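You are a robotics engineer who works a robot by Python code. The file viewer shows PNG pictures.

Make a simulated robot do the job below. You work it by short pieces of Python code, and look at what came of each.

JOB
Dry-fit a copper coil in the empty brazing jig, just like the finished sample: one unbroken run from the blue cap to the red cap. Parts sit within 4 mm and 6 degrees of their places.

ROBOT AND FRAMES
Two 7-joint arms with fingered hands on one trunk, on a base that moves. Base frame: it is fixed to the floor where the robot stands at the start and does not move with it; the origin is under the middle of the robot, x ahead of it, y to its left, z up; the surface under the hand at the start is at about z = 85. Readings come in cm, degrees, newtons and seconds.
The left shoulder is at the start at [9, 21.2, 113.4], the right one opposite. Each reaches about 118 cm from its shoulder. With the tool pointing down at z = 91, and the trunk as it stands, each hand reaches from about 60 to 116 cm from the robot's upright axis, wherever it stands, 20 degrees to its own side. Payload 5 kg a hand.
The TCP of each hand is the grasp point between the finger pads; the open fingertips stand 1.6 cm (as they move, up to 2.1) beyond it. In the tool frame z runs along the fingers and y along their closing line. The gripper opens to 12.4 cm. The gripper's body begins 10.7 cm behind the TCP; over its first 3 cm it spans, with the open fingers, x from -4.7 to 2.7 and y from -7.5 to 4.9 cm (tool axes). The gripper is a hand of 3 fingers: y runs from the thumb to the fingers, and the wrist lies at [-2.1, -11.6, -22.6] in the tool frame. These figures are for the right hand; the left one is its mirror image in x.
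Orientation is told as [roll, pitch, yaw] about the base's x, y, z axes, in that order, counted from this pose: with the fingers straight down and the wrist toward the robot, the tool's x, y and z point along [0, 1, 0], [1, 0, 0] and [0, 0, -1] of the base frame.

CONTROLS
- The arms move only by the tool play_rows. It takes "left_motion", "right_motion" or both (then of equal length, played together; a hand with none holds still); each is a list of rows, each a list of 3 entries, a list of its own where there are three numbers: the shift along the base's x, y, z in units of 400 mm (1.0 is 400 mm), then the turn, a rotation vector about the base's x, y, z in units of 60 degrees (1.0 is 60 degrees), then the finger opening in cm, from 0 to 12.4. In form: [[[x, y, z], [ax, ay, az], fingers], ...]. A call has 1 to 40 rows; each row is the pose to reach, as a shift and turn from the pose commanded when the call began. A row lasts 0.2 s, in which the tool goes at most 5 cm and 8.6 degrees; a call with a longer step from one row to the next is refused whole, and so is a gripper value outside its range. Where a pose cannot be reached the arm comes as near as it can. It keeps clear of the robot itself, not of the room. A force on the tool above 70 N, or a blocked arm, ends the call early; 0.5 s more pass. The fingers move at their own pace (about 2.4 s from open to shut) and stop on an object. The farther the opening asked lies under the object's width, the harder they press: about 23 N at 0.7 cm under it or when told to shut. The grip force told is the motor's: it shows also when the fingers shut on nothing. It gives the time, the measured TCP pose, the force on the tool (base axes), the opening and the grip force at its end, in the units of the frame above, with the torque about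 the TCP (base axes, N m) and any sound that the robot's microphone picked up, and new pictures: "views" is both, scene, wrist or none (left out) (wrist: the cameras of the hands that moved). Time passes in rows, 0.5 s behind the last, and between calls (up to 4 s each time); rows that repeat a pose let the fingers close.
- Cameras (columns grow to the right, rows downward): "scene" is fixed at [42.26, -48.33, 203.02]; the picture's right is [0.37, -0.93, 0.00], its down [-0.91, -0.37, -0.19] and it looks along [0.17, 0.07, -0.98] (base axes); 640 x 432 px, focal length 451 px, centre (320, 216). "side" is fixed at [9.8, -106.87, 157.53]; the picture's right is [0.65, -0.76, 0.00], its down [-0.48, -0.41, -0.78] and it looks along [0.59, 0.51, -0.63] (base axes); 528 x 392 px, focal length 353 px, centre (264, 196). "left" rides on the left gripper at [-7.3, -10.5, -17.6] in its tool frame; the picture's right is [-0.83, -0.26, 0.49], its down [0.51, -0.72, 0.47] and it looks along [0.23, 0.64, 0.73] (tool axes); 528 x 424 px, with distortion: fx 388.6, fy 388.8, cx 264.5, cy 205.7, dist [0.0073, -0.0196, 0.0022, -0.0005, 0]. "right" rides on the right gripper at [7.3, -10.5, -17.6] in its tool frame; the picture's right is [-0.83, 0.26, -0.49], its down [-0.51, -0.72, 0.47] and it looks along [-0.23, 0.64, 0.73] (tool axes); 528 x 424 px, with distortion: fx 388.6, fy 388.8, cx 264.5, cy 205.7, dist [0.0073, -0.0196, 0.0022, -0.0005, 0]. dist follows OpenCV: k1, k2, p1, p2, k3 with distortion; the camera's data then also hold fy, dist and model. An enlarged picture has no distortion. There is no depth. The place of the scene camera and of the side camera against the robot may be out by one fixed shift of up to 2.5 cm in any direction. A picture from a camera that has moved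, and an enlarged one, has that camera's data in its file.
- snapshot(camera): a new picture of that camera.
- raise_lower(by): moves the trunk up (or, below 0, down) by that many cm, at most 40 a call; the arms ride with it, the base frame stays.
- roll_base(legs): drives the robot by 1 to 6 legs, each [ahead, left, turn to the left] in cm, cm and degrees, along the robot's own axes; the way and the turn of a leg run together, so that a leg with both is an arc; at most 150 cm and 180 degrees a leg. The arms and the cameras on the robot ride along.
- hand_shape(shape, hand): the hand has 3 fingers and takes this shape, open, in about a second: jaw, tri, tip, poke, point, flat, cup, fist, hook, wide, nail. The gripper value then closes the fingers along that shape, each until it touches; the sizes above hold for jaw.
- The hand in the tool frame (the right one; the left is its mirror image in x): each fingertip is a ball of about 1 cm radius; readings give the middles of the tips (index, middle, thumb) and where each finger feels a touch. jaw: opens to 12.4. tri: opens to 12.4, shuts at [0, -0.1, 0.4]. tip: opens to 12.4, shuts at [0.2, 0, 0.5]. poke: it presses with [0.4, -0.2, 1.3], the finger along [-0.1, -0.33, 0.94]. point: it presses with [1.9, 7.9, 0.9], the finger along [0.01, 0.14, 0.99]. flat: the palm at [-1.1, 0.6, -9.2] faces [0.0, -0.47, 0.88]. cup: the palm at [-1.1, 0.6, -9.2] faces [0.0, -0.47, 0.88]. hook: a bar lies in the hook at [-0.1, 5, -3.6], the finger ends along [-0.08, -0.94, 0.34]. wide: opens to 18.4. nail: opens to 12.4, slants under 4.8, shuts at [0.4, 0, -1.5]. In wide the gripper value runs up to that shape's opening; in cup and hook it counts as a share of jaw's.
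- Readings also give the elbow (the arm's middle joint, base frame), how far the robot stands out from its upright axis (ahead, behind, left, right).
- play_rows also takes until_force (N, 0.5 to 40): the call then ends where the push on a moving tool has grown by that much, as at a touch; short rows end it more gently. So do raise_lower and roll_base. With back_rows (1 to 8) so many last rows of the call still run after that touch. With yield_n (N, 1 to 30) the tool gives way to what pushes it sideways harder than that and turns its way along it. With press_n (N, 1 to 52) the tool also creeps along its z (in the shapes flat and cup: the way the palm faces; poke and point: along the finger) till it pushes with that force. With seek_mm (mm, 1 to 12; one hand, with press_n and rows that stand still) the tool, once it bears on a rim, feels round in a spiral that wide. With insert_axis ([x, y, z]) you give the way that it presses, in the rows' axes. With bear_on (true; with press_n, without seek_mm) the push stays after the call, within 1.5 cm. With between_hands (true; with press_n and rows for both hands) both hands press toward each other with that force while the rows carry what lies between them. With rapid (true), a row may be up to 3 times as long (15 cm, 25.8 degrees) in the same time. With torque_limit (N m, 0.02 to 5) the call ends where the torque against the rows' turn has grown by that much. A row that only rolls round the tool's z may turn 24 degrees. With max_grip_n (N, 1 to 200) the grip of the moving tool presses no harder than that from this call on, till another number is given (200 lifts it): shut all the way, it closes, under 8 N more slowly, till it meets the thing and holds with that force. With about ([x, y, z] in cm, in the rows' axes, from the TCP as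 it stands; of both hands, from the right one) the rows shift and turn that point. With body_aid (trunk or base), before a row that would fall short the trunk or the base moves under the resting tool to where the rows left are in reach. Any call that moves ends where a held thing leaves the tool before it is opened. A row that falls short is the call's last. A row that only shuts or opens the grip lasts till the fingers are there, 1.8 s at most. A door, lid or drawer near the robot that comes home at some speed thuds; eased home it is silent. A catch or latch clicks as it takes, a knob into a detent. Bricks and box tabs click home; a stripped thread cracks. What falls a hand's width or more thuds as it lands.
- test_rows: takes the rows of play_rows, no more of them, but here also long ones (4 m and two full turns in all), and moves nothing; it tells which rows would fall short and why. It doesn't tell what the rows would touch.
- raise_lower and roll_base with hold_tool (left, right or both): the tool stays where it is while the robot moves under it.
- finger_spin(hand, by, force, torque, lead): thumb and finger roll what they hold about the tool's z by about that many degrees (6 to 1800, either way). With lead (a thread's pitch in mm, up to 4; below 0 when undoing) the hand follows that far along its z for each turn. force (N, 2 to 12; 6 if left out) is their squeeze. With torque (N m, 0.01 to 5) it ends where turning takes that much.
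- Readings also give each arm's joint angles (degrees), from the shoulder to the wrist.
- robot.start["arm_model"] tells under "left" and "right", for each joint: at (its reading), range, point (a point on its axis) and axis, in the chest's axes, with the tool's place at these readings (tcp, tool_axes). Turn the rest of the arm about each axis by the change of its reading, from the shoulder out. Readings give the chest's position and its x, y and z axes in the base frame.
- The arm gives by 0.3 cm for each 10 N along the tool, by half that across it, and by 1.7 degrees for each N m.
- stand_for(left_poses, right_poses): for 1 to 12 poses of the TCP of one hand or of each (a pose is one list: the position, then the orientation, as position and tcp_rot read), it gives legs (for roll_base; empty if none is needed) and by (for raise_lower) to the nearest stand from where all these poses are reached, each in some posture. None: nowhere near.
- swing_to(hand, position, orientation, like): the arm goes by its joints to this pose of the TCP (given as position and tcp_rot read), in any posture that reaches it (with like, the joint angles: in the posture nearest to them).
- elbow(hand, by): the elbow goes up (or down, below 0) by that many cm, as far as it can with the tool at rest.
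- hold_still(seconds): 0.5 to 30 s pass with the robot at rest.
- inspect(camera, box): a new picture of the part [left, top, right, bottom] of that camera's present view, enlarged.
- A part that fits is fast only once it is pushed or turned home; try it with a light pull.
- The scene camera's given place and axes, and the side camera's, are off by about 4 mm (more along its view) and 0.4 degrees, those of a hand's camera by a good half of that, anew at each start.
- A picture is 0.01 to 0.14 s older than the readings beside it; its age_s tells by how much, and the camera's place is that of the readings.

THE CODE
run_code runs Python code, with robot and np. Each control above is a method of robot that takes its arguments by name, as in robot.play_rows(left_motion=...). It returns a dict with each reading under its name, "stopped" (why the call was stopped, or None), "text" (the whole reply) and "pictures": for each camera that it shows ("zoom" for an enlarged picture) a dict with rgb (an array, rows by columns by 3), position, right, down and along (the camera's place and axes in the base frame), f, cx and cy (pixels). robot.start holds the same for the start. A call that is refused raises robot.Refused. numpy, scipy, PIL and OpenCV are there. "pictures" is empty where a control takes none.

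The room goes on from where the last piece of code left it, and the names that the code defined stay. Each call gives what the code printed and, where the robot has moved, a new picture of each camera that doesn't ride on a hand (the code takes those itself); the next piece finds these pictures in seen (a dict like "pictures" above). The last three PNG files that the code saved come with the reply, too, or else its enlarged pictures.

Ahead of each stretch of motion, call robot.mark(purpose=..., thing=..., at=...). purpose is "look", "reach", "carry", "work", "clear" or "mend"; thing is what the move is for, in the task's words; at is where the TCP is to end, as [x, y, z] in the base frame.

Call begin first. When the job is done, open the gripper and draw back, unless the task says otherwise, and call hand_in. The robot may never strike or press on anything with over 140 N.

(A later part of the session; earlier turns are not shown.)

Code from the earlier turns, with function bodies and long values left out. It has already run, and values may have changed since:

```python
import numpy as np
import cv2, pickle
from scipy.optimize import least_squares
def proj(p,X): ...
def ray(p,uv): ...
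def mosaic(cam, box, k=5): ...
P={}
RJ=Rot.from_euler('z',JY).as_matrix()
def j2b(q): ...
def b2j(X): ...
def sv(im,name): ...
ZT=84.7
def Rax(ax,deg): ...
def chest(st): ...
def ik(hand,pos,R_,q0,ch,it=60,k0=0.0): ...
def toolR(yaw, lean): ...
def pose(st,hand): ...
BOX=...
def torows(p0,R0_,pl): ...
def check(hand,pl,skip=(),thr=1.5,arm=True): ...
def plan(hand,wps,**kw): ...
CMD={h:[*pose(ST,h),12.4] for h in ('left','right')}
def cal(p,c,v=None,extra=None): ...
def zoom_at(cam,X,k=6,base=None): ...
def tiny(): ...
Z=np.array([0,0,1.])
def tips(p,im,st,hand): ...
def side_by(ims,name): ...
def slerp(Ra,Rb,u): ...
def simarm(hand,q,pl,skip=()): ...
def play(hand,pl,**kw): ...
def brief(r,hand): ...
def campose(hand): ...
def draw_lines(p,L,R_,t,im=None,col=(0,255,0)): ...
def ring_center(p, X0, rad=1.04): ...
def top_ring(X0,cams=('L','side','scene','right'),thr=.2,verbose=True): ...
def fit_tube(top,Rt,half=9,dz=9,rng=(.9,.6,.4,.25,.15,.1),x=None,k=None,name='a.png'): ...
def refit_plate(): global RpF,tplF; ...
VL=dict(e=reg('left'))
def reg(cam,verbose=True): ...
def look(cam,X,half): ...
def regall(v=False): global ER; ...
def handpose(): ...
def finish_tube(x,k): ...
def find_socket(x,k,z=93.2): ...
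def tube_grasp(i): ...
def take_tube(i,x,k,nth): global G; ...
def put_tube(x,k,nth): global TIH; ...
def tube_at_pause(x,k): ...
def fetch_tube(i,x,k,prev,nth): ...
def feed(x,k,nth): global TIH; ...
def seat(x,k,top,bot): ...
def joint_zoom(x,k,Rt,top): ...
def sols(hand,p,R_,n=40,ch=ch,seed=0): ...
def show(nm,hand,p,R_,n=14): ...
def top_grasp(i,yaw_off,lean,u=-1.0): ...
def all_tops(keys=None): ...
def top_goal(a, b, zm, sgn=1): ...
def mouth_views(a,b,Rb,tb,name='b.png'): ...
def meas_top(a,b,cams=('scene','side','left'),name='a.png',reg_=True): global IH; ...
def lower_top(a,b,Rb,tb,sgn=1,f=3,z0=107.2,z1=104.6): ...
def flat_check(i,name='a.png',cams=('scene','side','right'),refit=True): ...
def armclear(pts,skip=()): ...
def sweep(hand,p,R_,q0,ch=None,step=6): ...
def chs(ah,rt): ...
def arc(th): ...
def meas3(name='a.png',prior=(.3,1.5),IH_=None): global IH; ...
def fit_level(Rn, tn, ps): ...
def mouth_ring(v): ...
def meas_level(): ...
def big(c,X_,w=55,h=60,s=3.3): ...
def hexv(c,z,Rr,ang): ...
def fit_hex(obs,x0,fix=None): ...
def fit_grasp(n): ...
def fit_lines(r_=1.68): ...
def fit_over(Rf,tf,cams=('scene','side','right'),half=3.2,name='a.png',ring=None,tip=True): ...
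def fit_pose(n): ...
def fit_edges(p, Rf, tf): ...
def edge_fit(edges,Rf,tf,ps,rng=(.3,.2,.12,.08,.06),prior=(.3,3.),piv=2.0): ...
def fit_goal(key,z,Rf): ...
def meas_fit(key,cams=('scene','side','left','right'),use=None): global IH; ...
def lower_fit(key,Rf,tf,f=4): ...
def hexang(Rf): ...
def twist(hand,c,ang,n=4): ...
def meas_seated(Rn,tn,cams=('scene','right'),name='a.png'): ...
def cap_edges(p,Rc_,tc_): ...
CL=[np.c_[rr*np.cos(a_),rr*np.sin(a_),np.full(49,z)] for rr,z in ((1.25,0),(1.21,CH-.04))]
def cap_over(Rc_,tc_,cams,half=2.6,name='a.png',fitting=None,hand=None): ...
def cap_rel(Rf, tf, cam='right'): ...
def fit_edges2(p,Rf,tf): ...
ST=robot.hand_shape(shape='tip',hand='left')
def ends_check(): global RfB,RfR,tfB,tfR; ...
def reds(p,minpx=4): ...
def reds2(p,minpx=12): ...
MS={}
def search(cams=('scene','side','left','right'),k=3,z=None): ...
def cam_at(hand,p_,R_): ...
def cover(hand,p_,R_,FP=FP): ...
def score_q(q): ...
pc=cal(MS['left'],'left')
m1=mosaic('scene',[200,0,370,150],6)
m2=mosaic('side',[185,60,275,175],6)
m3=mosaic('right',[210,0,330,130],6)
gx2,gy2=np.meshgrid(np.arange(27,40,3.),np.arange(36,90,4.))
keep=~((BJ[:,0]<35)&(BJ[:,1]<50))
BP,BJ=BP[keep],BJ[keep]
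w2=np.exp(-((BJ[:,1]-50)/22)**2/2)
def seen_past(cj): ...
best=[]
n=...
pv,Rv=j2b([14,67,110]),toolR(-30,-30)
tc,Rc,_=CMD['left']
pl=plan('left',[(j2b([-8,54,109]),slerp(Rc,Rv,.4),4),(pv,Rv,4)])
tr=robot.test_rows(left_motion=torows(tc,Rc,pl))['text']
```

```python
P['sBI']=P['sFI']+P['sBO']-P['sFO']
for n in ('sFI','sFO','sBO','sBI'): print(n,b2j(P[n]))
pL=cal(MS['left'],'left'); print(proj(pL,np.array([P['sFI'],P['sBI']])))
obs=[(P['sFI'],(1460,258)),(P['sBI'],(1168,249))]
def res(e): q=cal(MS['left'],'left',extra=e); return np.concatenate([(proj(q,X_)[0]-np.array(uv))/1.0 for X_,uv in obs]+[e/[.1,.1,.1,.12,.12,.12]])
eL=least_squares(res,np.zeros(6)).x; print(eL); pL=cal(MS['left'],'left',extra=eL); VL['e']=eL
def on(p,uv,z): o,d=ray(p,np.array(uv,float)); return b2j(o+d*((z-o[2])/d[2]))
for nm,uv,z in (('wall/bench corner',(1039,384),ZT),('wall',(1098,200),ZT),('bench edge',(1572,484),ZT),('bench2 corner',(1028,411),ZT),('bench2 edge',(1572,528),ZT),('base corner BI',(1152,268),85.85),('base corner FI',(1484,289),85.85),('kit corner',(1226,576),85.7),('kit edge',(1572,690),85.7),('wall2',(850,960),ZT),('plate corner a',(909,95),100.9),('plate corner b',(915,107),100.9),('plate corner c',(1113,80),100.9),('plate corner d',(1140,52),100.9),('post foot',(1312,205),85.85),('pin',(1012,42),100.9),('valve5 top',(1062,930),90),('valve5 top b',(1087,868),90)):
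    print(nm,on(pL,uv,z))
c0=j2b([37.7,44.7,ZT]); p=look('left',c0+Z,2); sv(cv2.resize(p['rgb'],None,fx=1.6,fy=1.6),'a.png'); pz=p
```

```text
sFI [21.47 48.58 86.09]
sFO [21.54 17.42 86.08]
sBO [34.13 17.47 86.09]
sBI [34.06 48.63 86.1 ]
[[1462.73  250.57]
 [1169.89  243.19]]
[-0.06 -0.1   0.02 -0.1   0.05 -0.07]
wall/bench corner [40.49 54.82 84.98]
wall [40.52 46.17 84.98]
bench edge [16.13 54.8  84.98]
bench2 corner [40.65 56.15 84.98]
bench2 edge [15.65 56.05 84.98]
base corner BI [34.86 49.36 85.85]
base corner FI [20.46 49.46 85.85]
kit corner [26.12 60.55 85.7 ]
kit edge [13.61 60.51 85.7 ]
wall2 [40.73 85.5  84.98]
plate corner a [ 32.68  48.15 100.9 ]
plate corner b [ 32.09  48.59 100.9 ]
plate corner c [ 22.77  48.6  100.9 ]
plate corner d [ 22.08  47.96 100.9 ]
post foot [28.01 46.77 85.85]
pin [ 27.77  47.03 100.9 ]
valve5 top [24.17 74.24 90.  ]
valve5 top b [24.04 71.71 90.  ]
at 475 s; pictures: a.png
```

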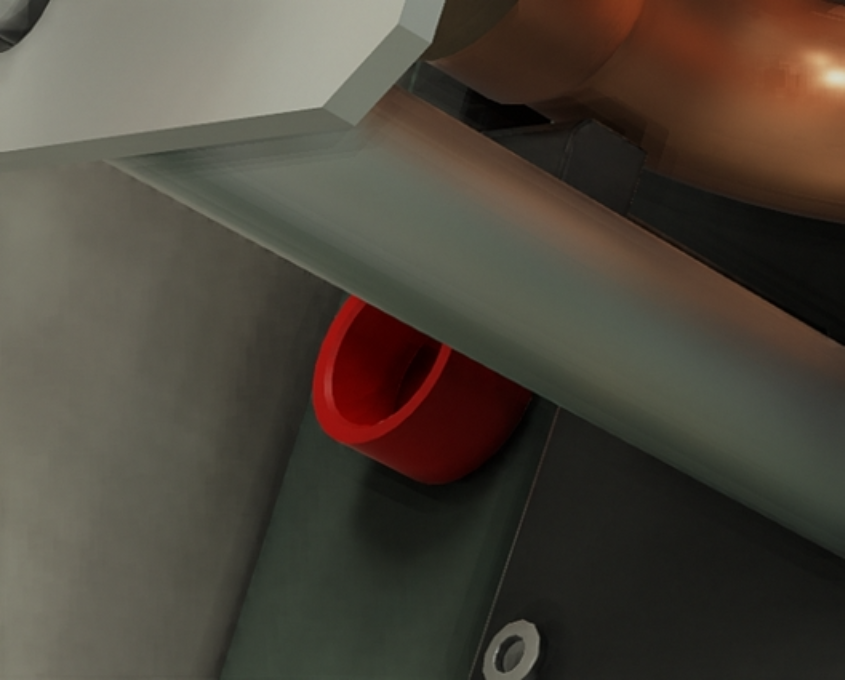

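```python
pts_=np.array([(313,385),(321,345),(347,300),(322,425),(352,444),(395,430),(430,392),(450,352)])/1.6
Q=np.array([on(pz,uv,ZT+1.6) for uv in pts_]); so=least_squares(lambda x:np.hypot(Q[:,0]-x[0],Q[:,1]-x[1])-x[2],[37.7,44.7,1.25]); print(so.x,so.fun)
capJ=so.x[:2].copy()
robot.mark(purpose='mend',thing='get the red cap out from behind the sample',at=j2b([*capJ,87]).tolist())
ST=robot.hand_shape(shape='point',hand='left'); print(ST['left_fingertips'],ST['left_finger_gap']); CMD['left'][2]=12.4
t,R_=campose('left'); pS=look('side',t-R_[:,2]*5,11); pLf=cal(robot.snapshot(camera='left')['pictures']['left'],'left')
ims=[]
for p in (pS,pLf): im=p['rgb'].copy(); tips(p,im,ST,'left'); ims.append(cv2.resize(im,None,fx=1.7,fy=1.7))
side_by(ims,'a.png')
```

```text
[37.68 44.76  1.26] [-0.01  0.02  0.   -0.02 -0.    0.03  0.   -0.02]
[[-1.86, 8.02, -0.01], [1.38, -0.95, -6.25], [-2.52, 3.99, -3.31]] 0.0
at 476 s; pictures: scene, side, a.png
```

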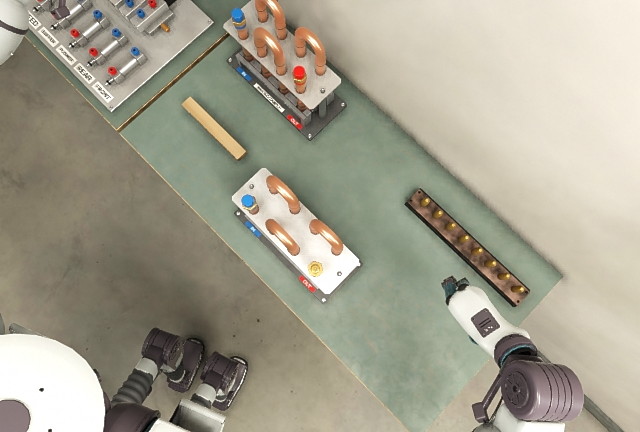

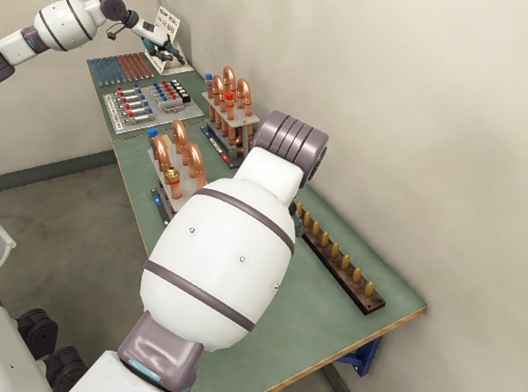

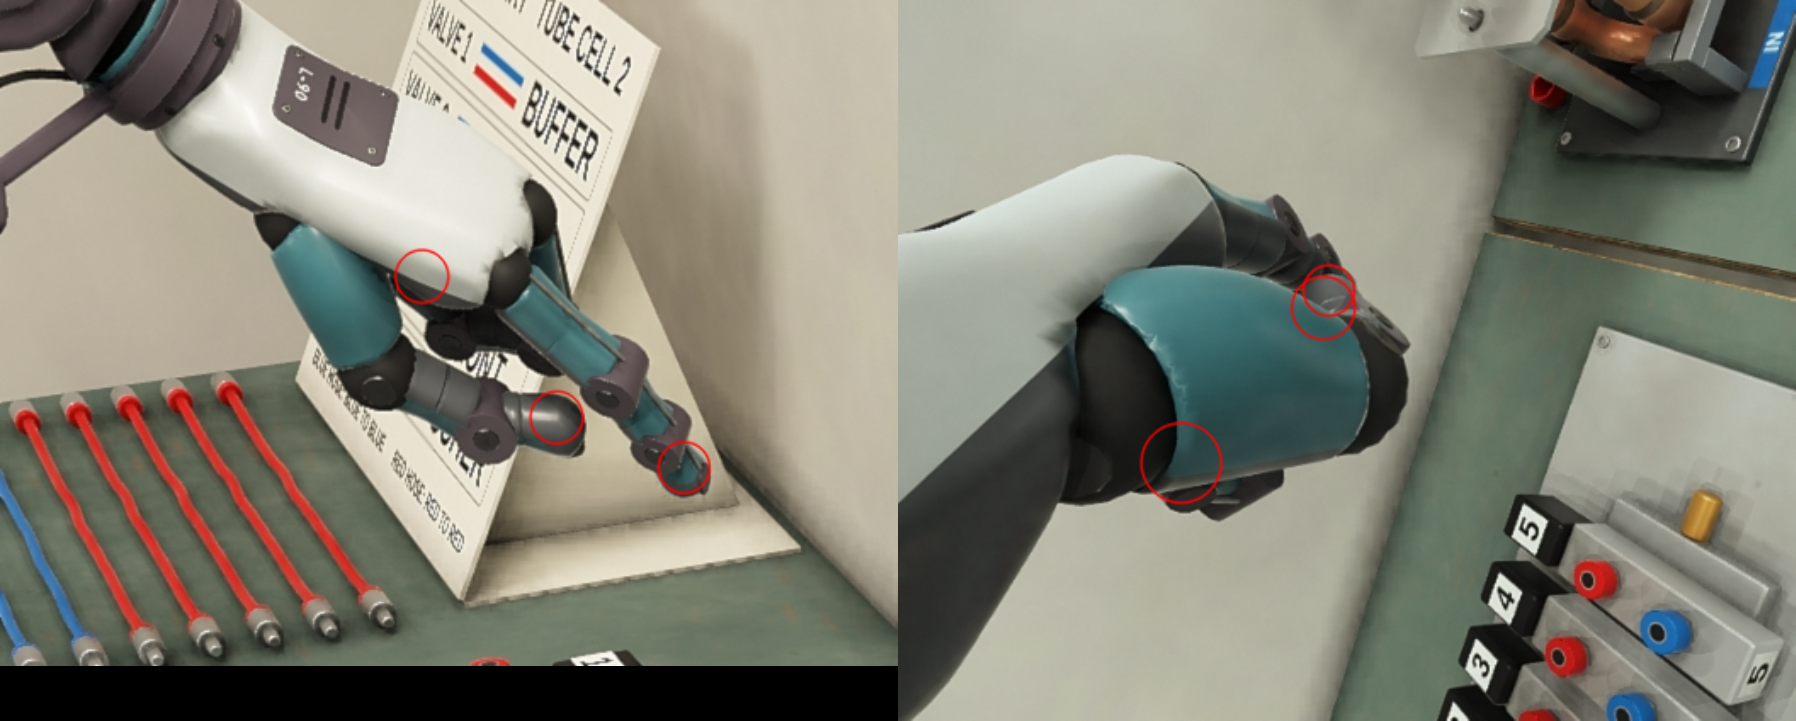

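```python
def bp(uv,x):
    o,d=ray(pS,np.array(uv)/1.7); o=R_.T@(o-t); d=R_.T@d; return np.round(o+d*((x-o[0])/d[0]),1)
print('view dir in tool',R_.T@((t-pS['position'])/np.linalg.norm(t-pS['position'])))
for nm,uv,x in (('tip',(685,468),-1.86),('iDIP',(652,452),-2.9),('iPIP',(605,395),-2.8),('iMCP',(508,278),-1.2),('tIP',(487,438),-3.3),('tMCP',(372,388),-2.9),('tbase',(275,228),-1),('mDIP',(447,340),.5),('mPIP',(540,355),1.8),('mMCP',(540,205),2),('flange',(160,60),2.1)): print(nm,bp(uv,x))
```

```text
view dir in tool [ 0.63 -0.31  0.71]
tip [-1.9  8.2 -0.1]
iDIP [-2.9  7.5 -2.1]
iPIP [-2.8  6.4 -5. ]
iMCP [-1.2  3.7 -9.1]
tIP [-3.3  1.4 -3.1]
tMCP [-2.9 -2.4 -5.2]
tbase [ -1.   -4.4 -11.1]
mDIP [ 0.5 -0.4 -4.1]
mPIP [ 1.8  2.4 -2. ]
mMCP [ 2.   4.5 -9.4]
flange [  2.1  -7.5 -15.6]
at 476 s; pictures: none, as the robot has not moved
```

```python
TIPP=np.array([-1.86,8.02,0.0])
PS=np.array([(-1.86,8.02,0,.95),(-1.8,7.65,-1.8,1.45),(-1.7,7.2,-3.3,1.1),(-1.6,6.7,-4.8,1.55),(-1.3,5.3,-7.3,1.3),(-1.1,3.9,-9.6,1.6),(2.1,4.3,-9.7,1.7),(2.0,4.0,-6.8,1.35),(1.8,3.2,-3.8,1.65),(1.5,0,-4.2,1.5),(1.4,-.95,-6.25,1),
 (-2.52,3.99,-3.31,1.0),(-2.52,4.4,-2.5,.6),(-2.2,1.2,-3.3,1.5),(-1.9,-.8,-4.2,1.3),(-1.7,-2.7,-5.2,1.65),(-1.0,-3.8,-8,2.0),(-.5,-5.2,-11.5,2.3),
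 (-.4,2.0,-11.5,2.4),(2.4,2.0,-11.5,2.4),(-.2,-2,-13.3,2.6),(2.3,-2,-13.3,2.6),(1.2,-4.8,-14.5,3.5),(2.1,-7,-16.5,4.8),(2.1,-11.6,-22.6,7.3),(-7.6,-11.3,-18.6,2.3),(-4.3,-9.5,-17.5,1.2)])
OB={'wall':((40.5,-200,0),(60,200,250)),'table':((-14,-55,70),(40.5,160,ZT)),'sbase':((20.5,16.5,ZT),(34.9,49.45,86.15)),'srail':((22,20,ZT),(33.6,46.1,91.2)),'splate':((22.1,17.5,100.3),(32.9,48.6,100.95)),
    'stubes':((23,21.5,90),(32.5,44.4,112.4)),'spost':((27,46.2,ZT),(28.7,47.9,102.5)),'kitplate':((-12,60.4,ZT),(26.3,108,85.8)),'valves':((9,63,ZT),(24.8,98,91.5)),'cyl':((-9,62,ZT),(8,100,90.5)),'riser':((3.3,26,ZT),(6.7,48.3,87.1))}
def obclear(W,skip=()):
    c,r_=W[:,:3],W[:,3]; out={}
    for n,(lo,hi) in OB.items():
        if n in skip: continue
        d=np.maximum(np.array(lo)-c,c-np.array(hi)); out[n]=np.linalg.norm(np.maximum(d,0),axis=1)+np.minimum(d.max(1),0)-r_
    return out
def pointR(yaw,tilt,lean):
    # thumb left, then: tilt the body toward +Y, lean it off the wall, yaw about the vertical
    return RJ@Rax([0,0,1],yaw)@Rax([0,1,0],-lean)@Rax([1,0,0],-tilt)@RJ.T@toolR(-90,0)
def pclear(Rq,tipJ):
    W=np.c_[(PS[:,:3]-TIPP)@(RJ.T@Rq).T+tipJ,PS[:,3]]; o=obclear(W); o['table']=o['table'][1:]
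    return sorted((round(float(d.min()),1),n,int(d.argmin())) for n,d in o.items())
best=[]
for yaw in range(-10,61,5):
  for tilt in range(0,46,5):
    for lean in range(-10,31,5):
        Rq=pointR(yaw,tilt,lean); c=min(pclear(Rq,np.array([capJ[0],Y_,ZT+2.0]))[0] for Y_ in (capJ[1],48,52)); best.append((c,yaw,tilt,lean))
best.sort(reverse=True)
for b_ in best[:10]: Rq=pointR(*b_[1:]); print(b_,pclear(Rq,np.array([*capJ,ZT+2.0]))[:4],'wrist',np.round((np.array([2.1,-11.6,-22.6])-TIPP)@(RJ.T@Rq).T+[*capJ,ZT+2]))
```

```text
((1.1, 'sbase', 13), 35, 15, 0) [(1.1, 'sbase', 13), (1.3, 'srail', 11), (1.4, 'wall', 6), (1.9, 'table', 12)] wrist [ 27.  67. 104.]
((1.0, 'wall', 8), 30, 15, 5) [(1.0, 'wall', 8), (1.2, 'sbase', 13), (1.3, 'srail', 3), (1.9, 'table', 12)] wrist [ 27.  67. 104.]
((1.0, 'srail', 11), 35, 10, 5) [(1.0, 'srail', 11), (1.5, 'sbase', 13), (1.5, 'wall', 8), (1.8, 'splate', 18)] wrist [ 26.  65. 106.]
((1.0, 'srail', 3), 30, 10, 10) [(1.0, 'srail', 3), (1.2, 'wall', 8), (1.6, 'sbase', 13), (1.7, 'splate', 18)] wrist [ 27.  65. 106.]
((1.0, 'sbase', 13), 35, 15, 5) [(1.0, 'sbase', 13), (1.1, 'srail', 3), (1.6, 'wall', 8), (1.9, 'table', 12)] wrist [ 25.  67. 104.]
((0.9, 'wall', 8), 30, 10, 5) [(0.9, 'wall', 8), (1.4, 'srail', 3), (1.7, 'sbase', 13), (2.2, 'splate', 18)] wrist [ 28.  66. 106.]
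((0.9, 'wall', 6), 40, 15, -10) [(0.9, 'wall', 6), (1.0, 'sbase', 13), (1.3, 'srail', 11), (1.9, 'table', 8)] wrist [ 27.  68. 103.]
((0.9, 'wall', 6), 40, 10, -5) [(0.9, 'wall', 6), (1.0, 'srail', 11), (1.5, 'sbase', 13), (2.2, 'table', 0)] wrist [ 27.  66. 105.]
((0.9, 'wall', 6), 35, 10, 0) [(0.9, 'wall', 6), (1.2, 'srail', 11), (1.6, 'sbase', 13), (2.3, 'table', 0)] wrist [ 28.  66. 106.]
((0.9, 'srail', 11), 45, 10, -10) [(0.9, 'srail', 11), (1.1, 'wall', 6), (1.5, 'sbase', 13), (2.2, 'table', 0)] wrist [ 26.  66. 105.]
at 476 s; pictures: none, as the robot has not moved
```

```python
Rp=pointR(35,15,2); ch0=chest(ST)
def tcp_for(tipJ,Rq): return j2b(tipJ)-Rq@TIPP
for ah,lf in ((19,19),(17,14),(22,12)):
    ch=(ch0[0],ch0[1]+np.array([ah,lf,0])); print('stand',ah,lf)
    q,err,m,pts=ik('left',*CMD['left'][:2],ST['left_joint angles'],ch,40,.02)
    for nm,p_,Rq in (('cap',tcp_for([*capJ,ZT+2],Rp),Rp),('lane',tcp_for([37.5,52,ZT+2],Rp),Rp),('end',tcp_for([14,46,ZT+2],Rp),Rp),('flip+',j2b([14,46,86.5]),toolR(0,45)),('flip-',j2b([14,46,86.5]),toolR(0,-45)),('tri',j2b([14,46,86.5]),toolR(-40,0)),('F4',j2b([-3.3,-9.8,109.5]),toolR(-88,0))):
        q,err,m,pts=ik('left',p_,Rq,q,ch,40,.02); W=np.array([[*b2j(pts[3]+(pts[5]-pts[3])*u),rr] for u,rr in zip(np.linspace(0,.85,7),[7,6.5,7,8.3,8.3,7.5,6])])
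        print('   ',nm,np.round(q),round(err,2),round(m),np.round(b2j(pts[3])),min((round(float(d.min()),1),n) for n,d in obclear(W).items()),armclear(pts,('valvekit',)))
    q,err,m,pts=ik('right',*CMD['right'][:2],ST['right_joint angles'],ch,40,.02); print('    right',np.round(q),round(err,2),round(m),np.round(b2j(pts[3])),armclear(pts))
```

```text
stand 19 19
    cap [108.  22. -71.  63. 107. -56. -51.] 0.0 45 [-17.  75. 101.] (3.1, 'valves') (9.2, 'table')
    lane [107.  23. -66.  57. 108. -62. -59.] 0.0 46 [-18.  76. 101.] (3.0, 'valves') (8.9, 'table')
    end [ 99.  49. -68. 107.  98. -49. -33.] 0.0 37 [-37.  88. 100.] (4.4, 'cyl') (8.7, 'table')
    flip+ [ 99.  47. -72. 109.  82. -39.  48.] 0.0 35 [-35.  87.  99.] (2.3, 'cyl') (6.7, 'table')
    flip- [ 126.   16. -103.  113.   38. -104.   57.] 0.0 11 [-13.  72. 114.] (12.1, 'cyl') (12.6, 'riser')
    tri [120.  39. -89. 108.  81. -53.   8.] 0.0 36 [-26.  85. 110.] (10.6, 'cyl') (16.1, 'table')
    F4 [135. -18. -74.  92. 100. -65.   2.] 0.0 5 [ -5.  45. 122.] (21.9, 'stubes') (11.5, 'top1')
    right [125. 115. -67.  91. 124. -90. -79.] 0.0 25 [-34. -43. 114.] (26.0, 'plate')
stand 17 14
    cap [108.  23. -69.  58. 110. -59. -57.] 0.0 46 [-18.  71. 102.] (3.3, 'valves') (9.4, 'table')
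    lane [108.  23. -64.  50. 111. -65. -65.] 0.0 46 [-18.  71. 102.] (3.3, 'valves') (9.3, 'table')
    end [ 97.  52. -65. 103. 104. -52. -40.] 0.0 41 [-39.  83. 100.] (4.6, 'cyl') (8.7, 'table')
    flip+ [ 99.  50. -72. 106.  91. -39.  38.] 0.0 38 [-37.  83. 100.] (2.6, 'cyl') (7.1, 'table')
    flip- [ 125.   23. -102.  114.   35. -101.   53.] 0.0 14 [-16.  71. 113.] (11.8, 'cyl') (12.6, 'riser')
    tri [119.  43. -89. 106.  86. -52.   1.] 0.0 38 [-29.  81. 110.] (10.6, 'cyl') (16.1, 'table')
    F4 [135. -11. -74.  98. 101. -65.   1.] 0.0 12 [ -6.  45. 122.] (22.0, 'stubes') (11.5, 'top1')
    right [126. 115. -67.  98. 123. -86. -73.] 0.0 29 [-34. -48. 114.] (27.7, 'plate')
stand 22 12
    cap [107.  31. -72.  72. 110. -55. -51.] 0.0 54 [-17.  75. 102.] (3.2, 'valves') (9.3, 'table')
    lane [106.  32. -67.  65. 111. -62. -59.] 0.0 53 [-18.  76. 101.] (3.0, 'valves') (8.9, 'table')
    end [ 97.  58. -67. 111. 105. -49. -39.] 0.0 33 [-38.  85. 101.] (5.0, 'cyl') (9.4, 'table')
    flip+ [ 99.  56. -74. 114.  90. -37.  41.] 0.0 30 [-37.  85. 101.] (3.0, 'cyl') (7.7, 'table')
    flip- [ 125.   25. -103.  122.   35. -106.   57.] 0.0 9 [-12.  72. 113.] (11.4, 'cyl') (12.4, 'riser')
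    tri [120.  48. -90. 115.  83. -52.   5.] 0.0 29 [-28.  83. 110.] (10.8, 'cyl') (16.3, 'table')
    F4 [136. -11. -74. 105. 100. -64.   9.] 0.0 12 [ -0.  45. 123.] (18.9, 'stubes') (11.5, 'top1')
    right [127. 121. -67. 104. 125. -87. -73.] 0.0 26 [-34. -48. 113.] (25.5, 'plate')
at 476 s; pictures: none, as the robot has not moved
```

```python
robot.mark(purpose='mend',thing='get the red cap out from behind the sample',at=tcp_for([*capJ,ZT+2],Rp).tolist())
ST=robot.roll_base(legs=[[17,14,0]],hold_tool='both'); print([l for l in ST['text'].split('\n') if not 'finger' in l])
for h in ('left','right'):
    t,R_=pose(ST,h); t2,R2=campose(h); CMD[h]=[(t+t2)/2,slerp(R_,R2,.5),CMD[h][2]]
def pcheck(pl,thr=2.0):
    worst={}; q=ST['left_joint angles']; mg=99; ch=chest(ST)
    for k,(p_,Rq,g) in enumerate(pl):
        W=np.c_[b2j(PS[:,:3]@Rq.T+p_),PS[:,3]]; q,err,m,pts=ik('left',p_,Rq,q,ch,8,.02); mg=min(mg,m if err<.5 else -err)
        W=np.vstack([W,[[*b2j(pts[3]+(pts[5]-pts[3])*u),rr] for u,rr in zip(np.linspace(0,.85,7),[7,6.5,7,8.3,8.3,7.5,6])]])
        for n,d in obclear(W).items():
            if n=='table': d=d.copy(); d[0]=9
            i=int(d.argmin())
            if d[i]<thr and d[i]<worst.get(n,(99,))[0]: worst[n]=(round(float(d[i]),1),'row%d'%k,i)
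    print(' rows',len(pl),worst,'margin %.0f'%mg,np.round(q),np.round(b2j(pts[3]))); return worst
GP=0.0
pl=plan('left',[(tcp_for([32,60,102],Rp),slerp(CMD['left'][1],Rp,.9),GP),(tcp_for([36.5,54,ZT+7],Rp),Rp,GP),(tcp_for([37.3,52,ZT+4.2],Rp),Rp,GP)],v=3.2)
pcheck(pl,3.5); print(robot.test_rows(left_motion=torows(*CMD['left'][:2],pl))['text'])
```

```text
['time: 481.4', 'left_position: [93.9, 16.97, 109.98]', 'left_tcp_rot: [30.1, 0.4, -52.7]', 'left_ft_force: [0.4, 0.7, 0.2]', 'left_ft_torque: [-0.02, 0.02, -0.02]', 'left_grip_force: 0.1', 'left_shape: point', 'left_joint angles: [133.7, 53.6, -80.4, 107.3, 73.2, -67.6, -5.4]', 'left_elbow: [52.46, 53.29, 118.77]', 'right_position: [52.86, -77.56, 109.82]', 'right_tcp_rot: [-17.9, 0.1, 56.9]', 'right_ft_force: [0.0, -0.6, -1.4]', 'right_ft_torque: [0.03, 0.01, -0.01]', 'right_grip_force: 0.1', 'right_shape: tip', 'right_joint angles: [132.1, 113.5, -70.5, 98.1, 120.7, -88.9, -71.6]', 'right_elbow: [5.74, -70.43, 111.97]', 'trunk travel left (down, up): [-32.0, 24.4]', 'robot x, y, heading: [12.82, -3.8, 0.1]', 'stands out: [86.2, 29.0, 66.1, 88.1]', 'chest position: [20.16, -4.13, 113.99]', 'chest axes: [[0.8288, -0.0005, -0.5595], [0.0007, 1.0, 0.0001], [0.5595, -0.0005, 0.8288]]', 'stops so far: 2']
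 rows 13 {'wall': (1.9, 'row12', 8)} margin 38 [109.  24. -65.  51. 111. -66. -63.] [-18.  71. 103.]
every row is in reach
left fingertips at the last pose, as now bent (base frame): [[109.3, -5.3, 89.1], [110.3, 5.2, 93.6], [107.9, -0.8, 91.1]]
at 481 s; pictures: scene, side
```

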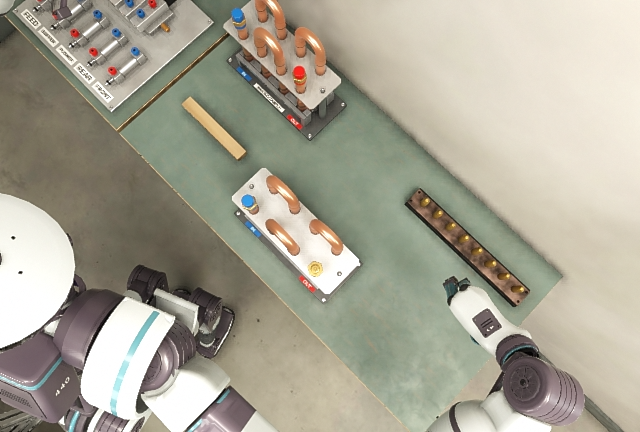

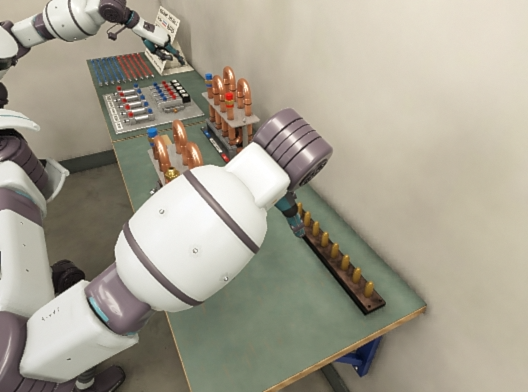

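```python
pl=plan('left',[(tcp_for([31,60,102],Rp),slerp(CMD['left'][1],Rp,.9),GP),(tcp_for([35.5,55,ZT+7],Rp),Rp,GP),(tcp_for([36.9,52.5,ZT+4.2],Rp),Rp,GP)],v=3.2)
pcheck(pl,3.5)
r=play('left',pl); print(r['left_fingertips'])
VL['e']=np.zeros(6); m=mosaic('left',[0,0,528,424],2.5); pL=cal(m,'left'); im=m['rgb'].copy()
draw_lines(pL,CL,RJ,j2b([*capJ,ZT]),im,(0,255,0)); tips(pL,im,ST,'left')
for n in ('sFI','sBI'): u,v=proj(pL,P[n])[0]; cv2.circle(im,(int(u),int(v)),4,(0,255,255),1); print(n,u,v)
draw_lines(pL,[np.array([[40.5,30,ZT],[40.5,54.8,ZT],[20,54.8,ZT]])],RJ,j2b([0,0,0]),im,(0,255,255))
sv(im,'a.png')
```

```text
rows 12 {'valves': (3.3, 'row9', 15), 'wall': (2.3, 'row11', 8)} margin 38 [109.  25. -65.  52. 112. -66. -63.] [-19.  71. 103.]
 t=484.3 posJ=[34.13 60.1  87.39] F=[-0.15 -0.17 -0.1 ] T=[ 0.01  0.02 -0.01] gap=0.0 grip=0.1 q=[112, 25, -70, 52, 116, -64, -64] elbow=[-18.  72. 104.] back=29.1
   errJ [0.09 0.15 0.22] rot [0.23 0.01 0.26]
[[-1.94, 7.76, 0.01], [1.45, -0.88, -6.96], [-2.31, 3.67, -3.23]]
sFI 1359.5617852198657 262.7756140477478
sBI 827.8843086646555 384.03885866362117
at 484 s; pictures: scene, side, a.png
```

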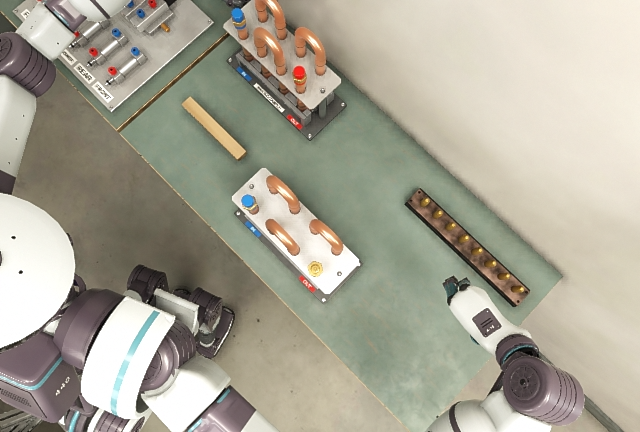

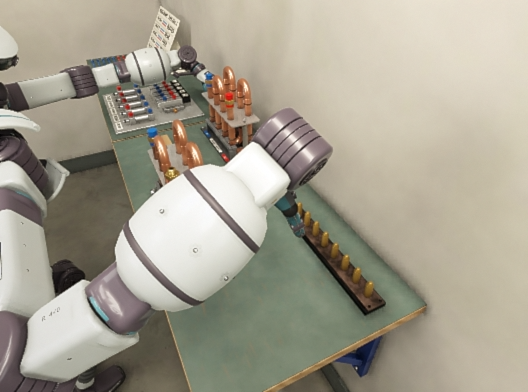

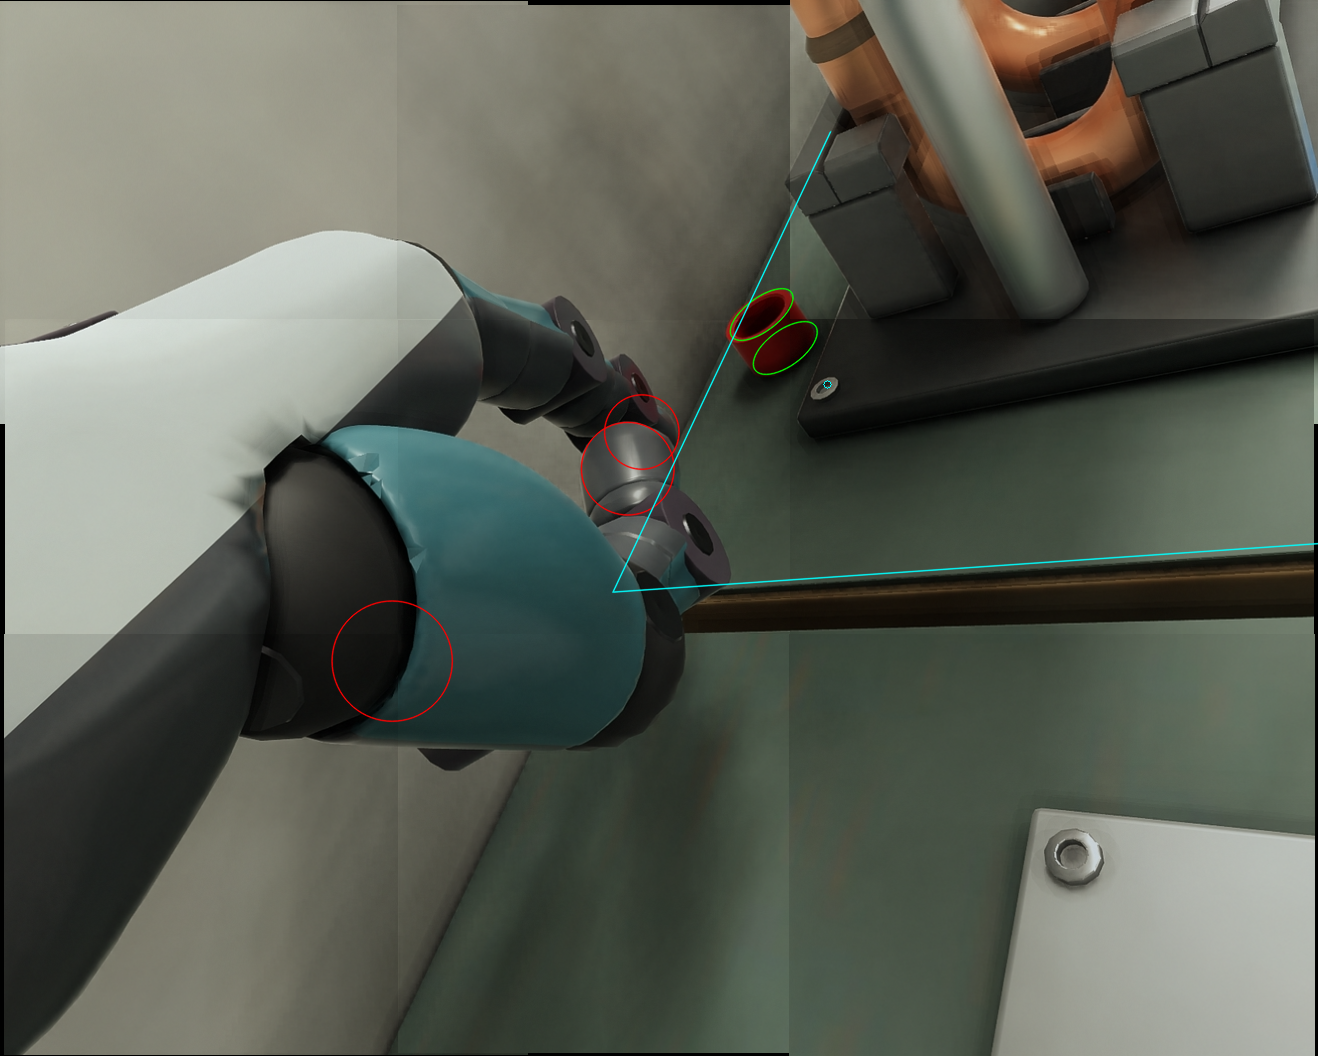

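```python
import inspect as _i
from PIL import Image
pL=robot.snapshot(camera='left')['pictures']['left']
pS=robot.snapshot(camera='scene')['pictures']['scene']
pD=robot.snapshot(camera='side')['pictures']['side']
Image.fromarray(pL['rgb']).resize((1056,848),Image.LANCZOS).save('l.png')
Image.fromarray(pS['rgb']).resize((1280,864),Image.LANCZOS).save('s.png')
Image.fromarray(pD['rgb']).resize((1056,784),Image.LANCZOS).save('d.png')
```

```text
at 484 s; pictures: l.png, s.png, d.png
```

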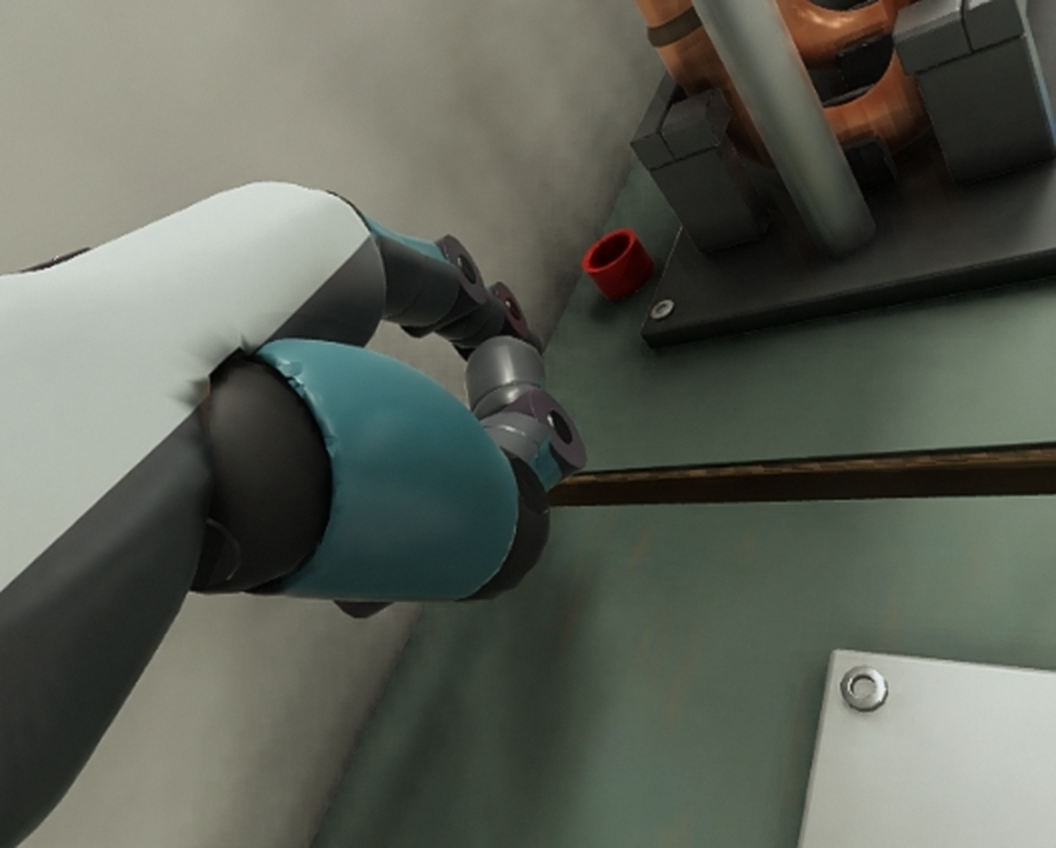

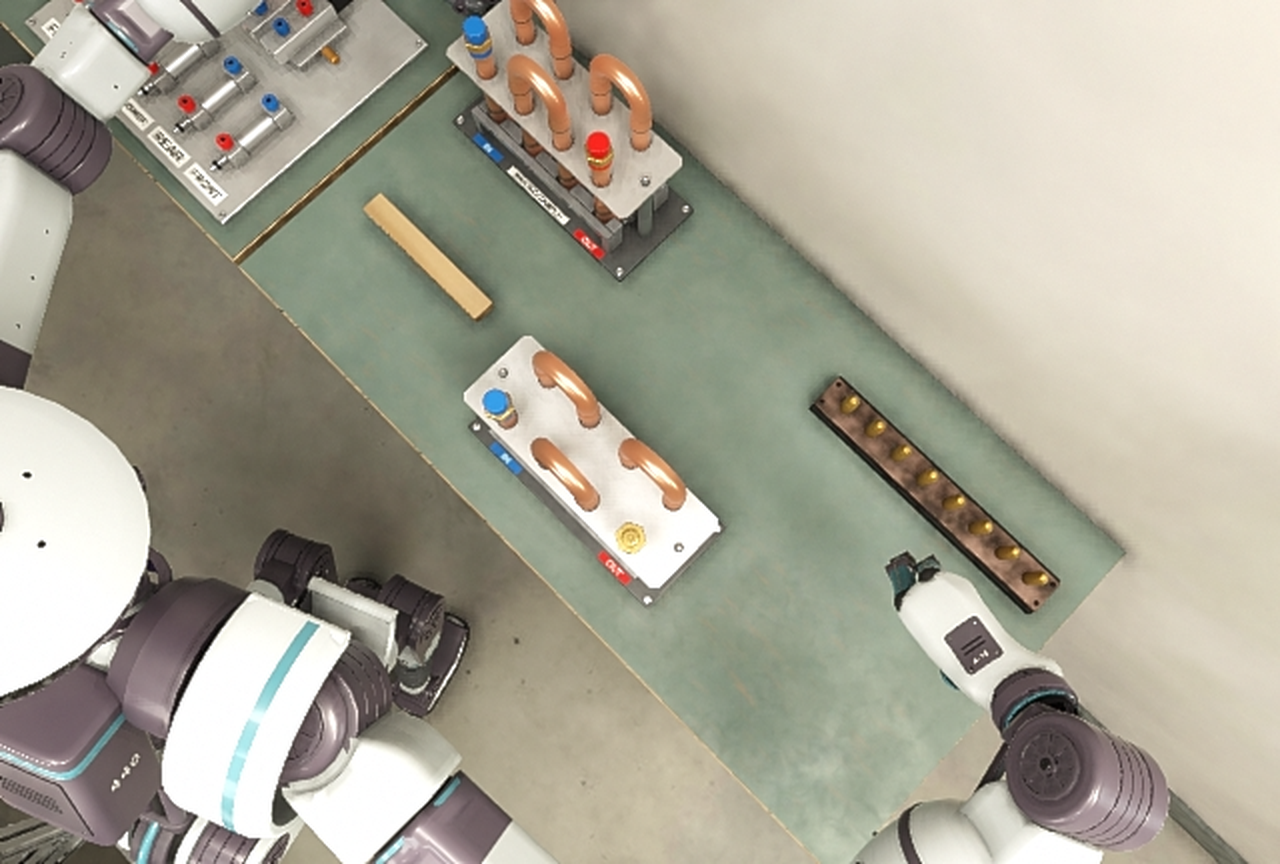

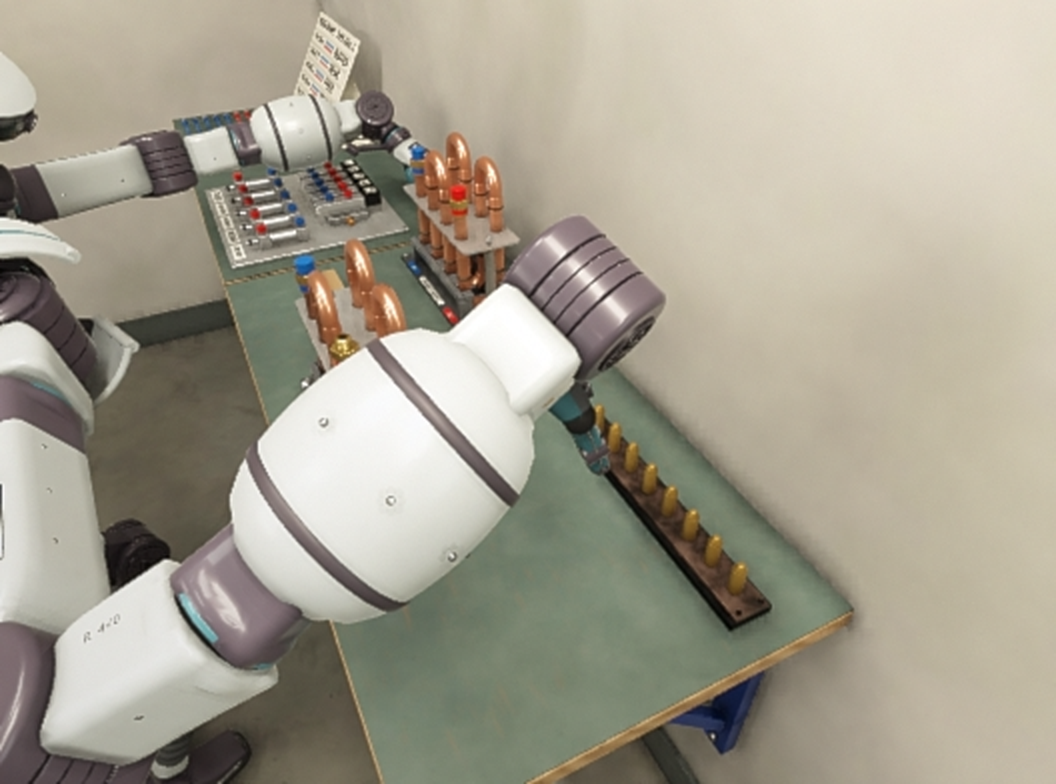

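```python
def tipnow():
    t,R_=pose(ST,'left'); return b2j(t+R_@np.array(ST['left_fingertips'][0]))
print('tip',tipnow()-[0,0,ZT], 'cmd', b2j(CMD['left'][0]+CMD['left'][1]@TIPP)-[0,0,ZT])
tgt=np.array([capJ[0]-.1,capJ[1]-.15,ZT+3.6])
pl=plan('left',[(tcp_for([37.4,48.5,ZT+4.1],Rp),Rp,GP),(tcp_for(tgt,Rp),Rp,GP)],v=2.0)
pcheck(pl)
print(pclear(Rp,tgt)[:4]); print(pclear(Rp,tgt-[0,0,1.8])[:4])
print(PS.round(1))
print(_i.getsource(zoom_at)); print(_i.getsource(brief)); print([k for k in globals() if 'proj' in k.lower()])
```

```text
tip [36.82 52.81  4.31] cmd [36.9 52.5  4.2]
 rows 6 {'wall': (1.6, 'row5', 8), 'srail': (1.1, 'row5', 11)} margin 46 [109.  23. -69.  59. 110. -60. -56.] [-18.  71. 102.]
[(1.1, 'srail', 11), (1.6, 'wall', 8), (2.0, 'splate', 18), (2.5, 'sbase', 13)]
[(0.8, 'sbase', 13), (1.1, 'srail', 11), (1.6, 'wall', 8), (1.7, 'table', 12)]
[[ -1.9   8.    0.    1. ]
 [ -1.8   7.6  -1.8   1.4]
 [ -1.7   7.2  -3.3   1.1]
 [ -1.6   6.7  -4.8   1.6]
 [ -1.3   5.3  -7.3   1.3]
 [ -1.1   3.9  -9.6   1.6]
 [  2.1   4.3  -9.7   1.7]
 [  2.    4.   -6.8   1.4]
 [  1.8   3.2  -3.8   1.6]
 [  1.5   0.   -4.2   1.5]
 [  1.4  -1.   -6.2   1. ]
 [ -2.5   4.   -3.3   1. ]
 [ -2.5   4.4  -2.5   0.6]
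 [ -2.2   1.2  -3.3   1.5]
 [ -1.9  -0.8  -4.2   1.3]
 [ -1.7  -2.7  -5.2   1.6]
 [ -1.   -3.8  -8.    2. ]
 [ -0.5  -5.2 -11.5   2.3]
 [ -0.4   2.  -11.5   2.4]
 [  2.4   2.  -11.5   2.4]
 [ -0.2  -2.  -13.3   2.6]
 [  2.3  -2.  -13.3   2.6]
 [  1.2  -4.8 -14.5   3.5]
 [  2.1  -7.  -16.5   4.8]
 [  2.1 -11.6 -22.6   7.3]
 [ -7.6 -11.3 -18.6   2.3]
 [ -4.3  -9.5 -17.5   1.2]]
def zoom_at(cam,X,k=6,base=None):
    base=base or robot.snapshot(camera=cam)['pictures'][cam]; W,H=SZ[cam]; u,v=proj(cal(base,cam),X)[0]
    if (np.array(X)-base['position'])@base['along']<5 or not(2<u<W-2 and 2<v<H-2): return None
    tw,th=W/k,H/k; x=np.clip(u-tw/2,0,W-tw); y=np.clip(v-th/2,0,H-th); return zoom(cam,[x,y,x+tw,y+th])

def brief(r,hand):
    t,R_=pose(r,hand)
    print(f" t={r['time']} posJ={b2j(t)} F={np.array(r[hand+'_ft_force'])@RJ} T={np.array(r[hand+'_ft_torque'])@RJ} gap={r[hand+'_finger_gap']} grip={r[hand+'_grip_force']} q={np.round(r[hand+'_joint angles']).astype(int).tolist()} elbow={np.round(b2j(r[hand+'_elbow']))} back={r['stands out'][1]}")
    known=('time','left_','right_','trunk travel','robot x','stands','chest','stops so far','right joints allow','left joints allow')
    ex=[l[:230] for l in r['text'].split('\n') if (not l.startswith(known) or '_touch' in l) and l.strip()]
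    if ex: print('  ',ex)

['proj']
at 484 s; pictures: none, as the robot has not moved
```

```python
import cv2
def showtip(name,half=6,X=None,extra=()):
    tp=tipnow(); X=j2b(tp) if X is None else j2b(X)
    p=look('left',X,half); im=p['rgb'].copy()
    u,v=proj(p,j2b(tp))[0]; d=(j2b(tp)-p['position'])@p['along']
    cv2.circle(im,(int(u),int(v)),int(p['f']*1.0/d),(255,255,0),1)
    a=np.linspace(0,2*np.pi,24,endpoint=False)
    for z in (0,1.6):
        P=np.c_[capJ[0]+1.25*np.cos(a),capJ[1]+1.25*np.sin(a),np.full(24,ZT+z)]
        for uu,vv in proj(p,j2b(P)): cv2.circle(im,(int(uu),int(vv)),1,(0,255,255),-1)
    side_by([p['rgb'],im],name); return p
robot.mark(purpose='mend',thing='red cap',at=[float(x) for x in pl[-1][0]])
r=play('left',pl,until_force=3)
print(tipnow()-[0,0,ZT], ST['left_fingertips'])
p=showtip('t.png',5)
```

```text
t=487.9 posJ=[34.8  52.17 86.66] F=[ 1.36 -0.4   0.9 ] T=[0.01 0.   0.01] gap=0.0 grip=0.0 q=[110, 24, -72, 59, 112, -58, -56] elbow=[-18.  71. 104.] back=29.0
   errJ [0.09 0.11 0.09] rot [0.23 0.01 0.26]
[37.49 44.88  3.58] [[-1.94, 7.76, 0.01], [1.45, -0.88, -6.96], [-2.31, 3.67, -3.23]]
at 488 s; pictures: scene, side, t.png
```

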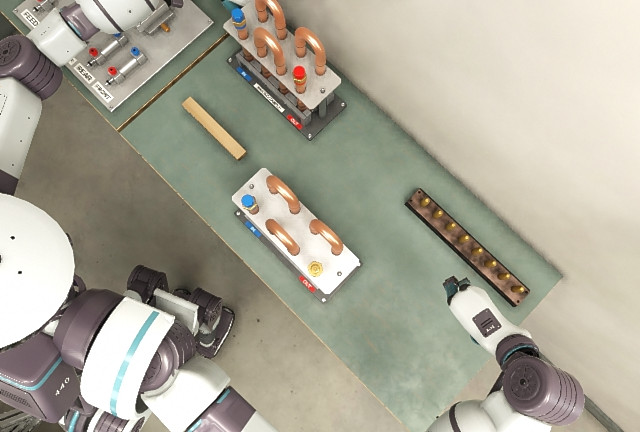

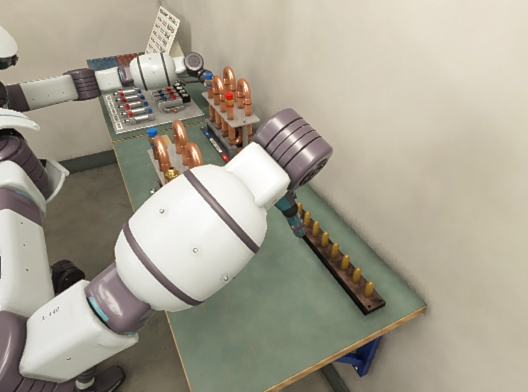

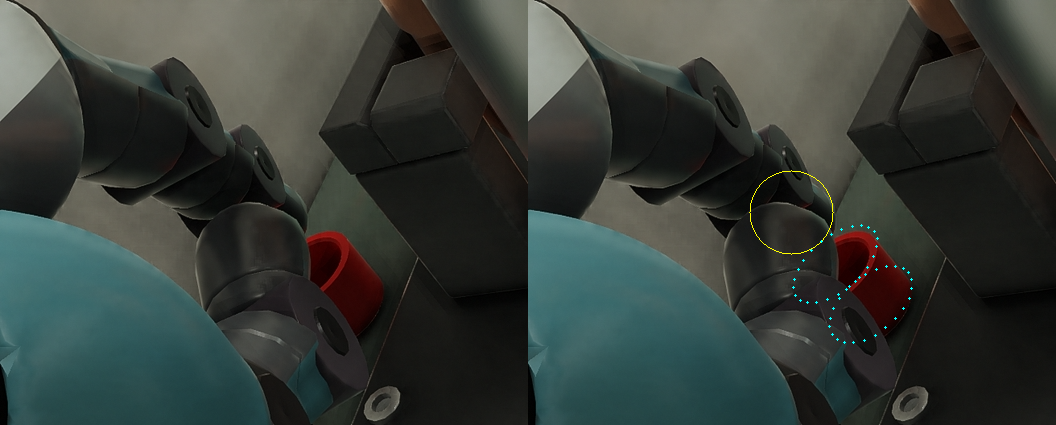

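```python
t0=np.array([capJ[0]+.05,capJ[1]-.22,0])
pl=[(tcp_for(t0+[0,0,ZT+z],Rp),Rp,GP) for z in (3.2,2.9,2.7,2.5,2.35,2.2,2.05,1.9,1.75,1.6)]
robot.mark(purpose='mend',thing='red cap',at=[float(x) for x in pl[-1][0]])
r=play('left',pl,until_force=1.5)
print(tipnow()-[0,0,ZT], ST['left_fingertips'])
p=showtip('t.png',5)
```

```text
t=490.0 posJ=[34.95 52.15 85.23] F=[-0.24 -0.21  0.3 ] T=[-0.08 -0.02  0.03] gap=0.0 grip=0.1 q=[110, 24, -73, 58, 113, -57, -58] elbow=[-18.  71. 103.] back=29.0
   ['left_touch: [[-2.62, 8.6, 0.68], -, -]', "stopped in row 8 (left hand): the force on the tool changed by as much as was asked; the commanded pose now lies on the row's line, as far along as the tool got"]
   errJ [0.09 0.15 0.66] rot [ 0.06 -0.11  0.26]
[37.66 44.88  2.17] [[-1.91, 7.76, 0.02], [1.45, -0.88, -6.96], [-2.31, 3.67, -3.23]]
at 490 s; pictures: scene, side, t.png
```

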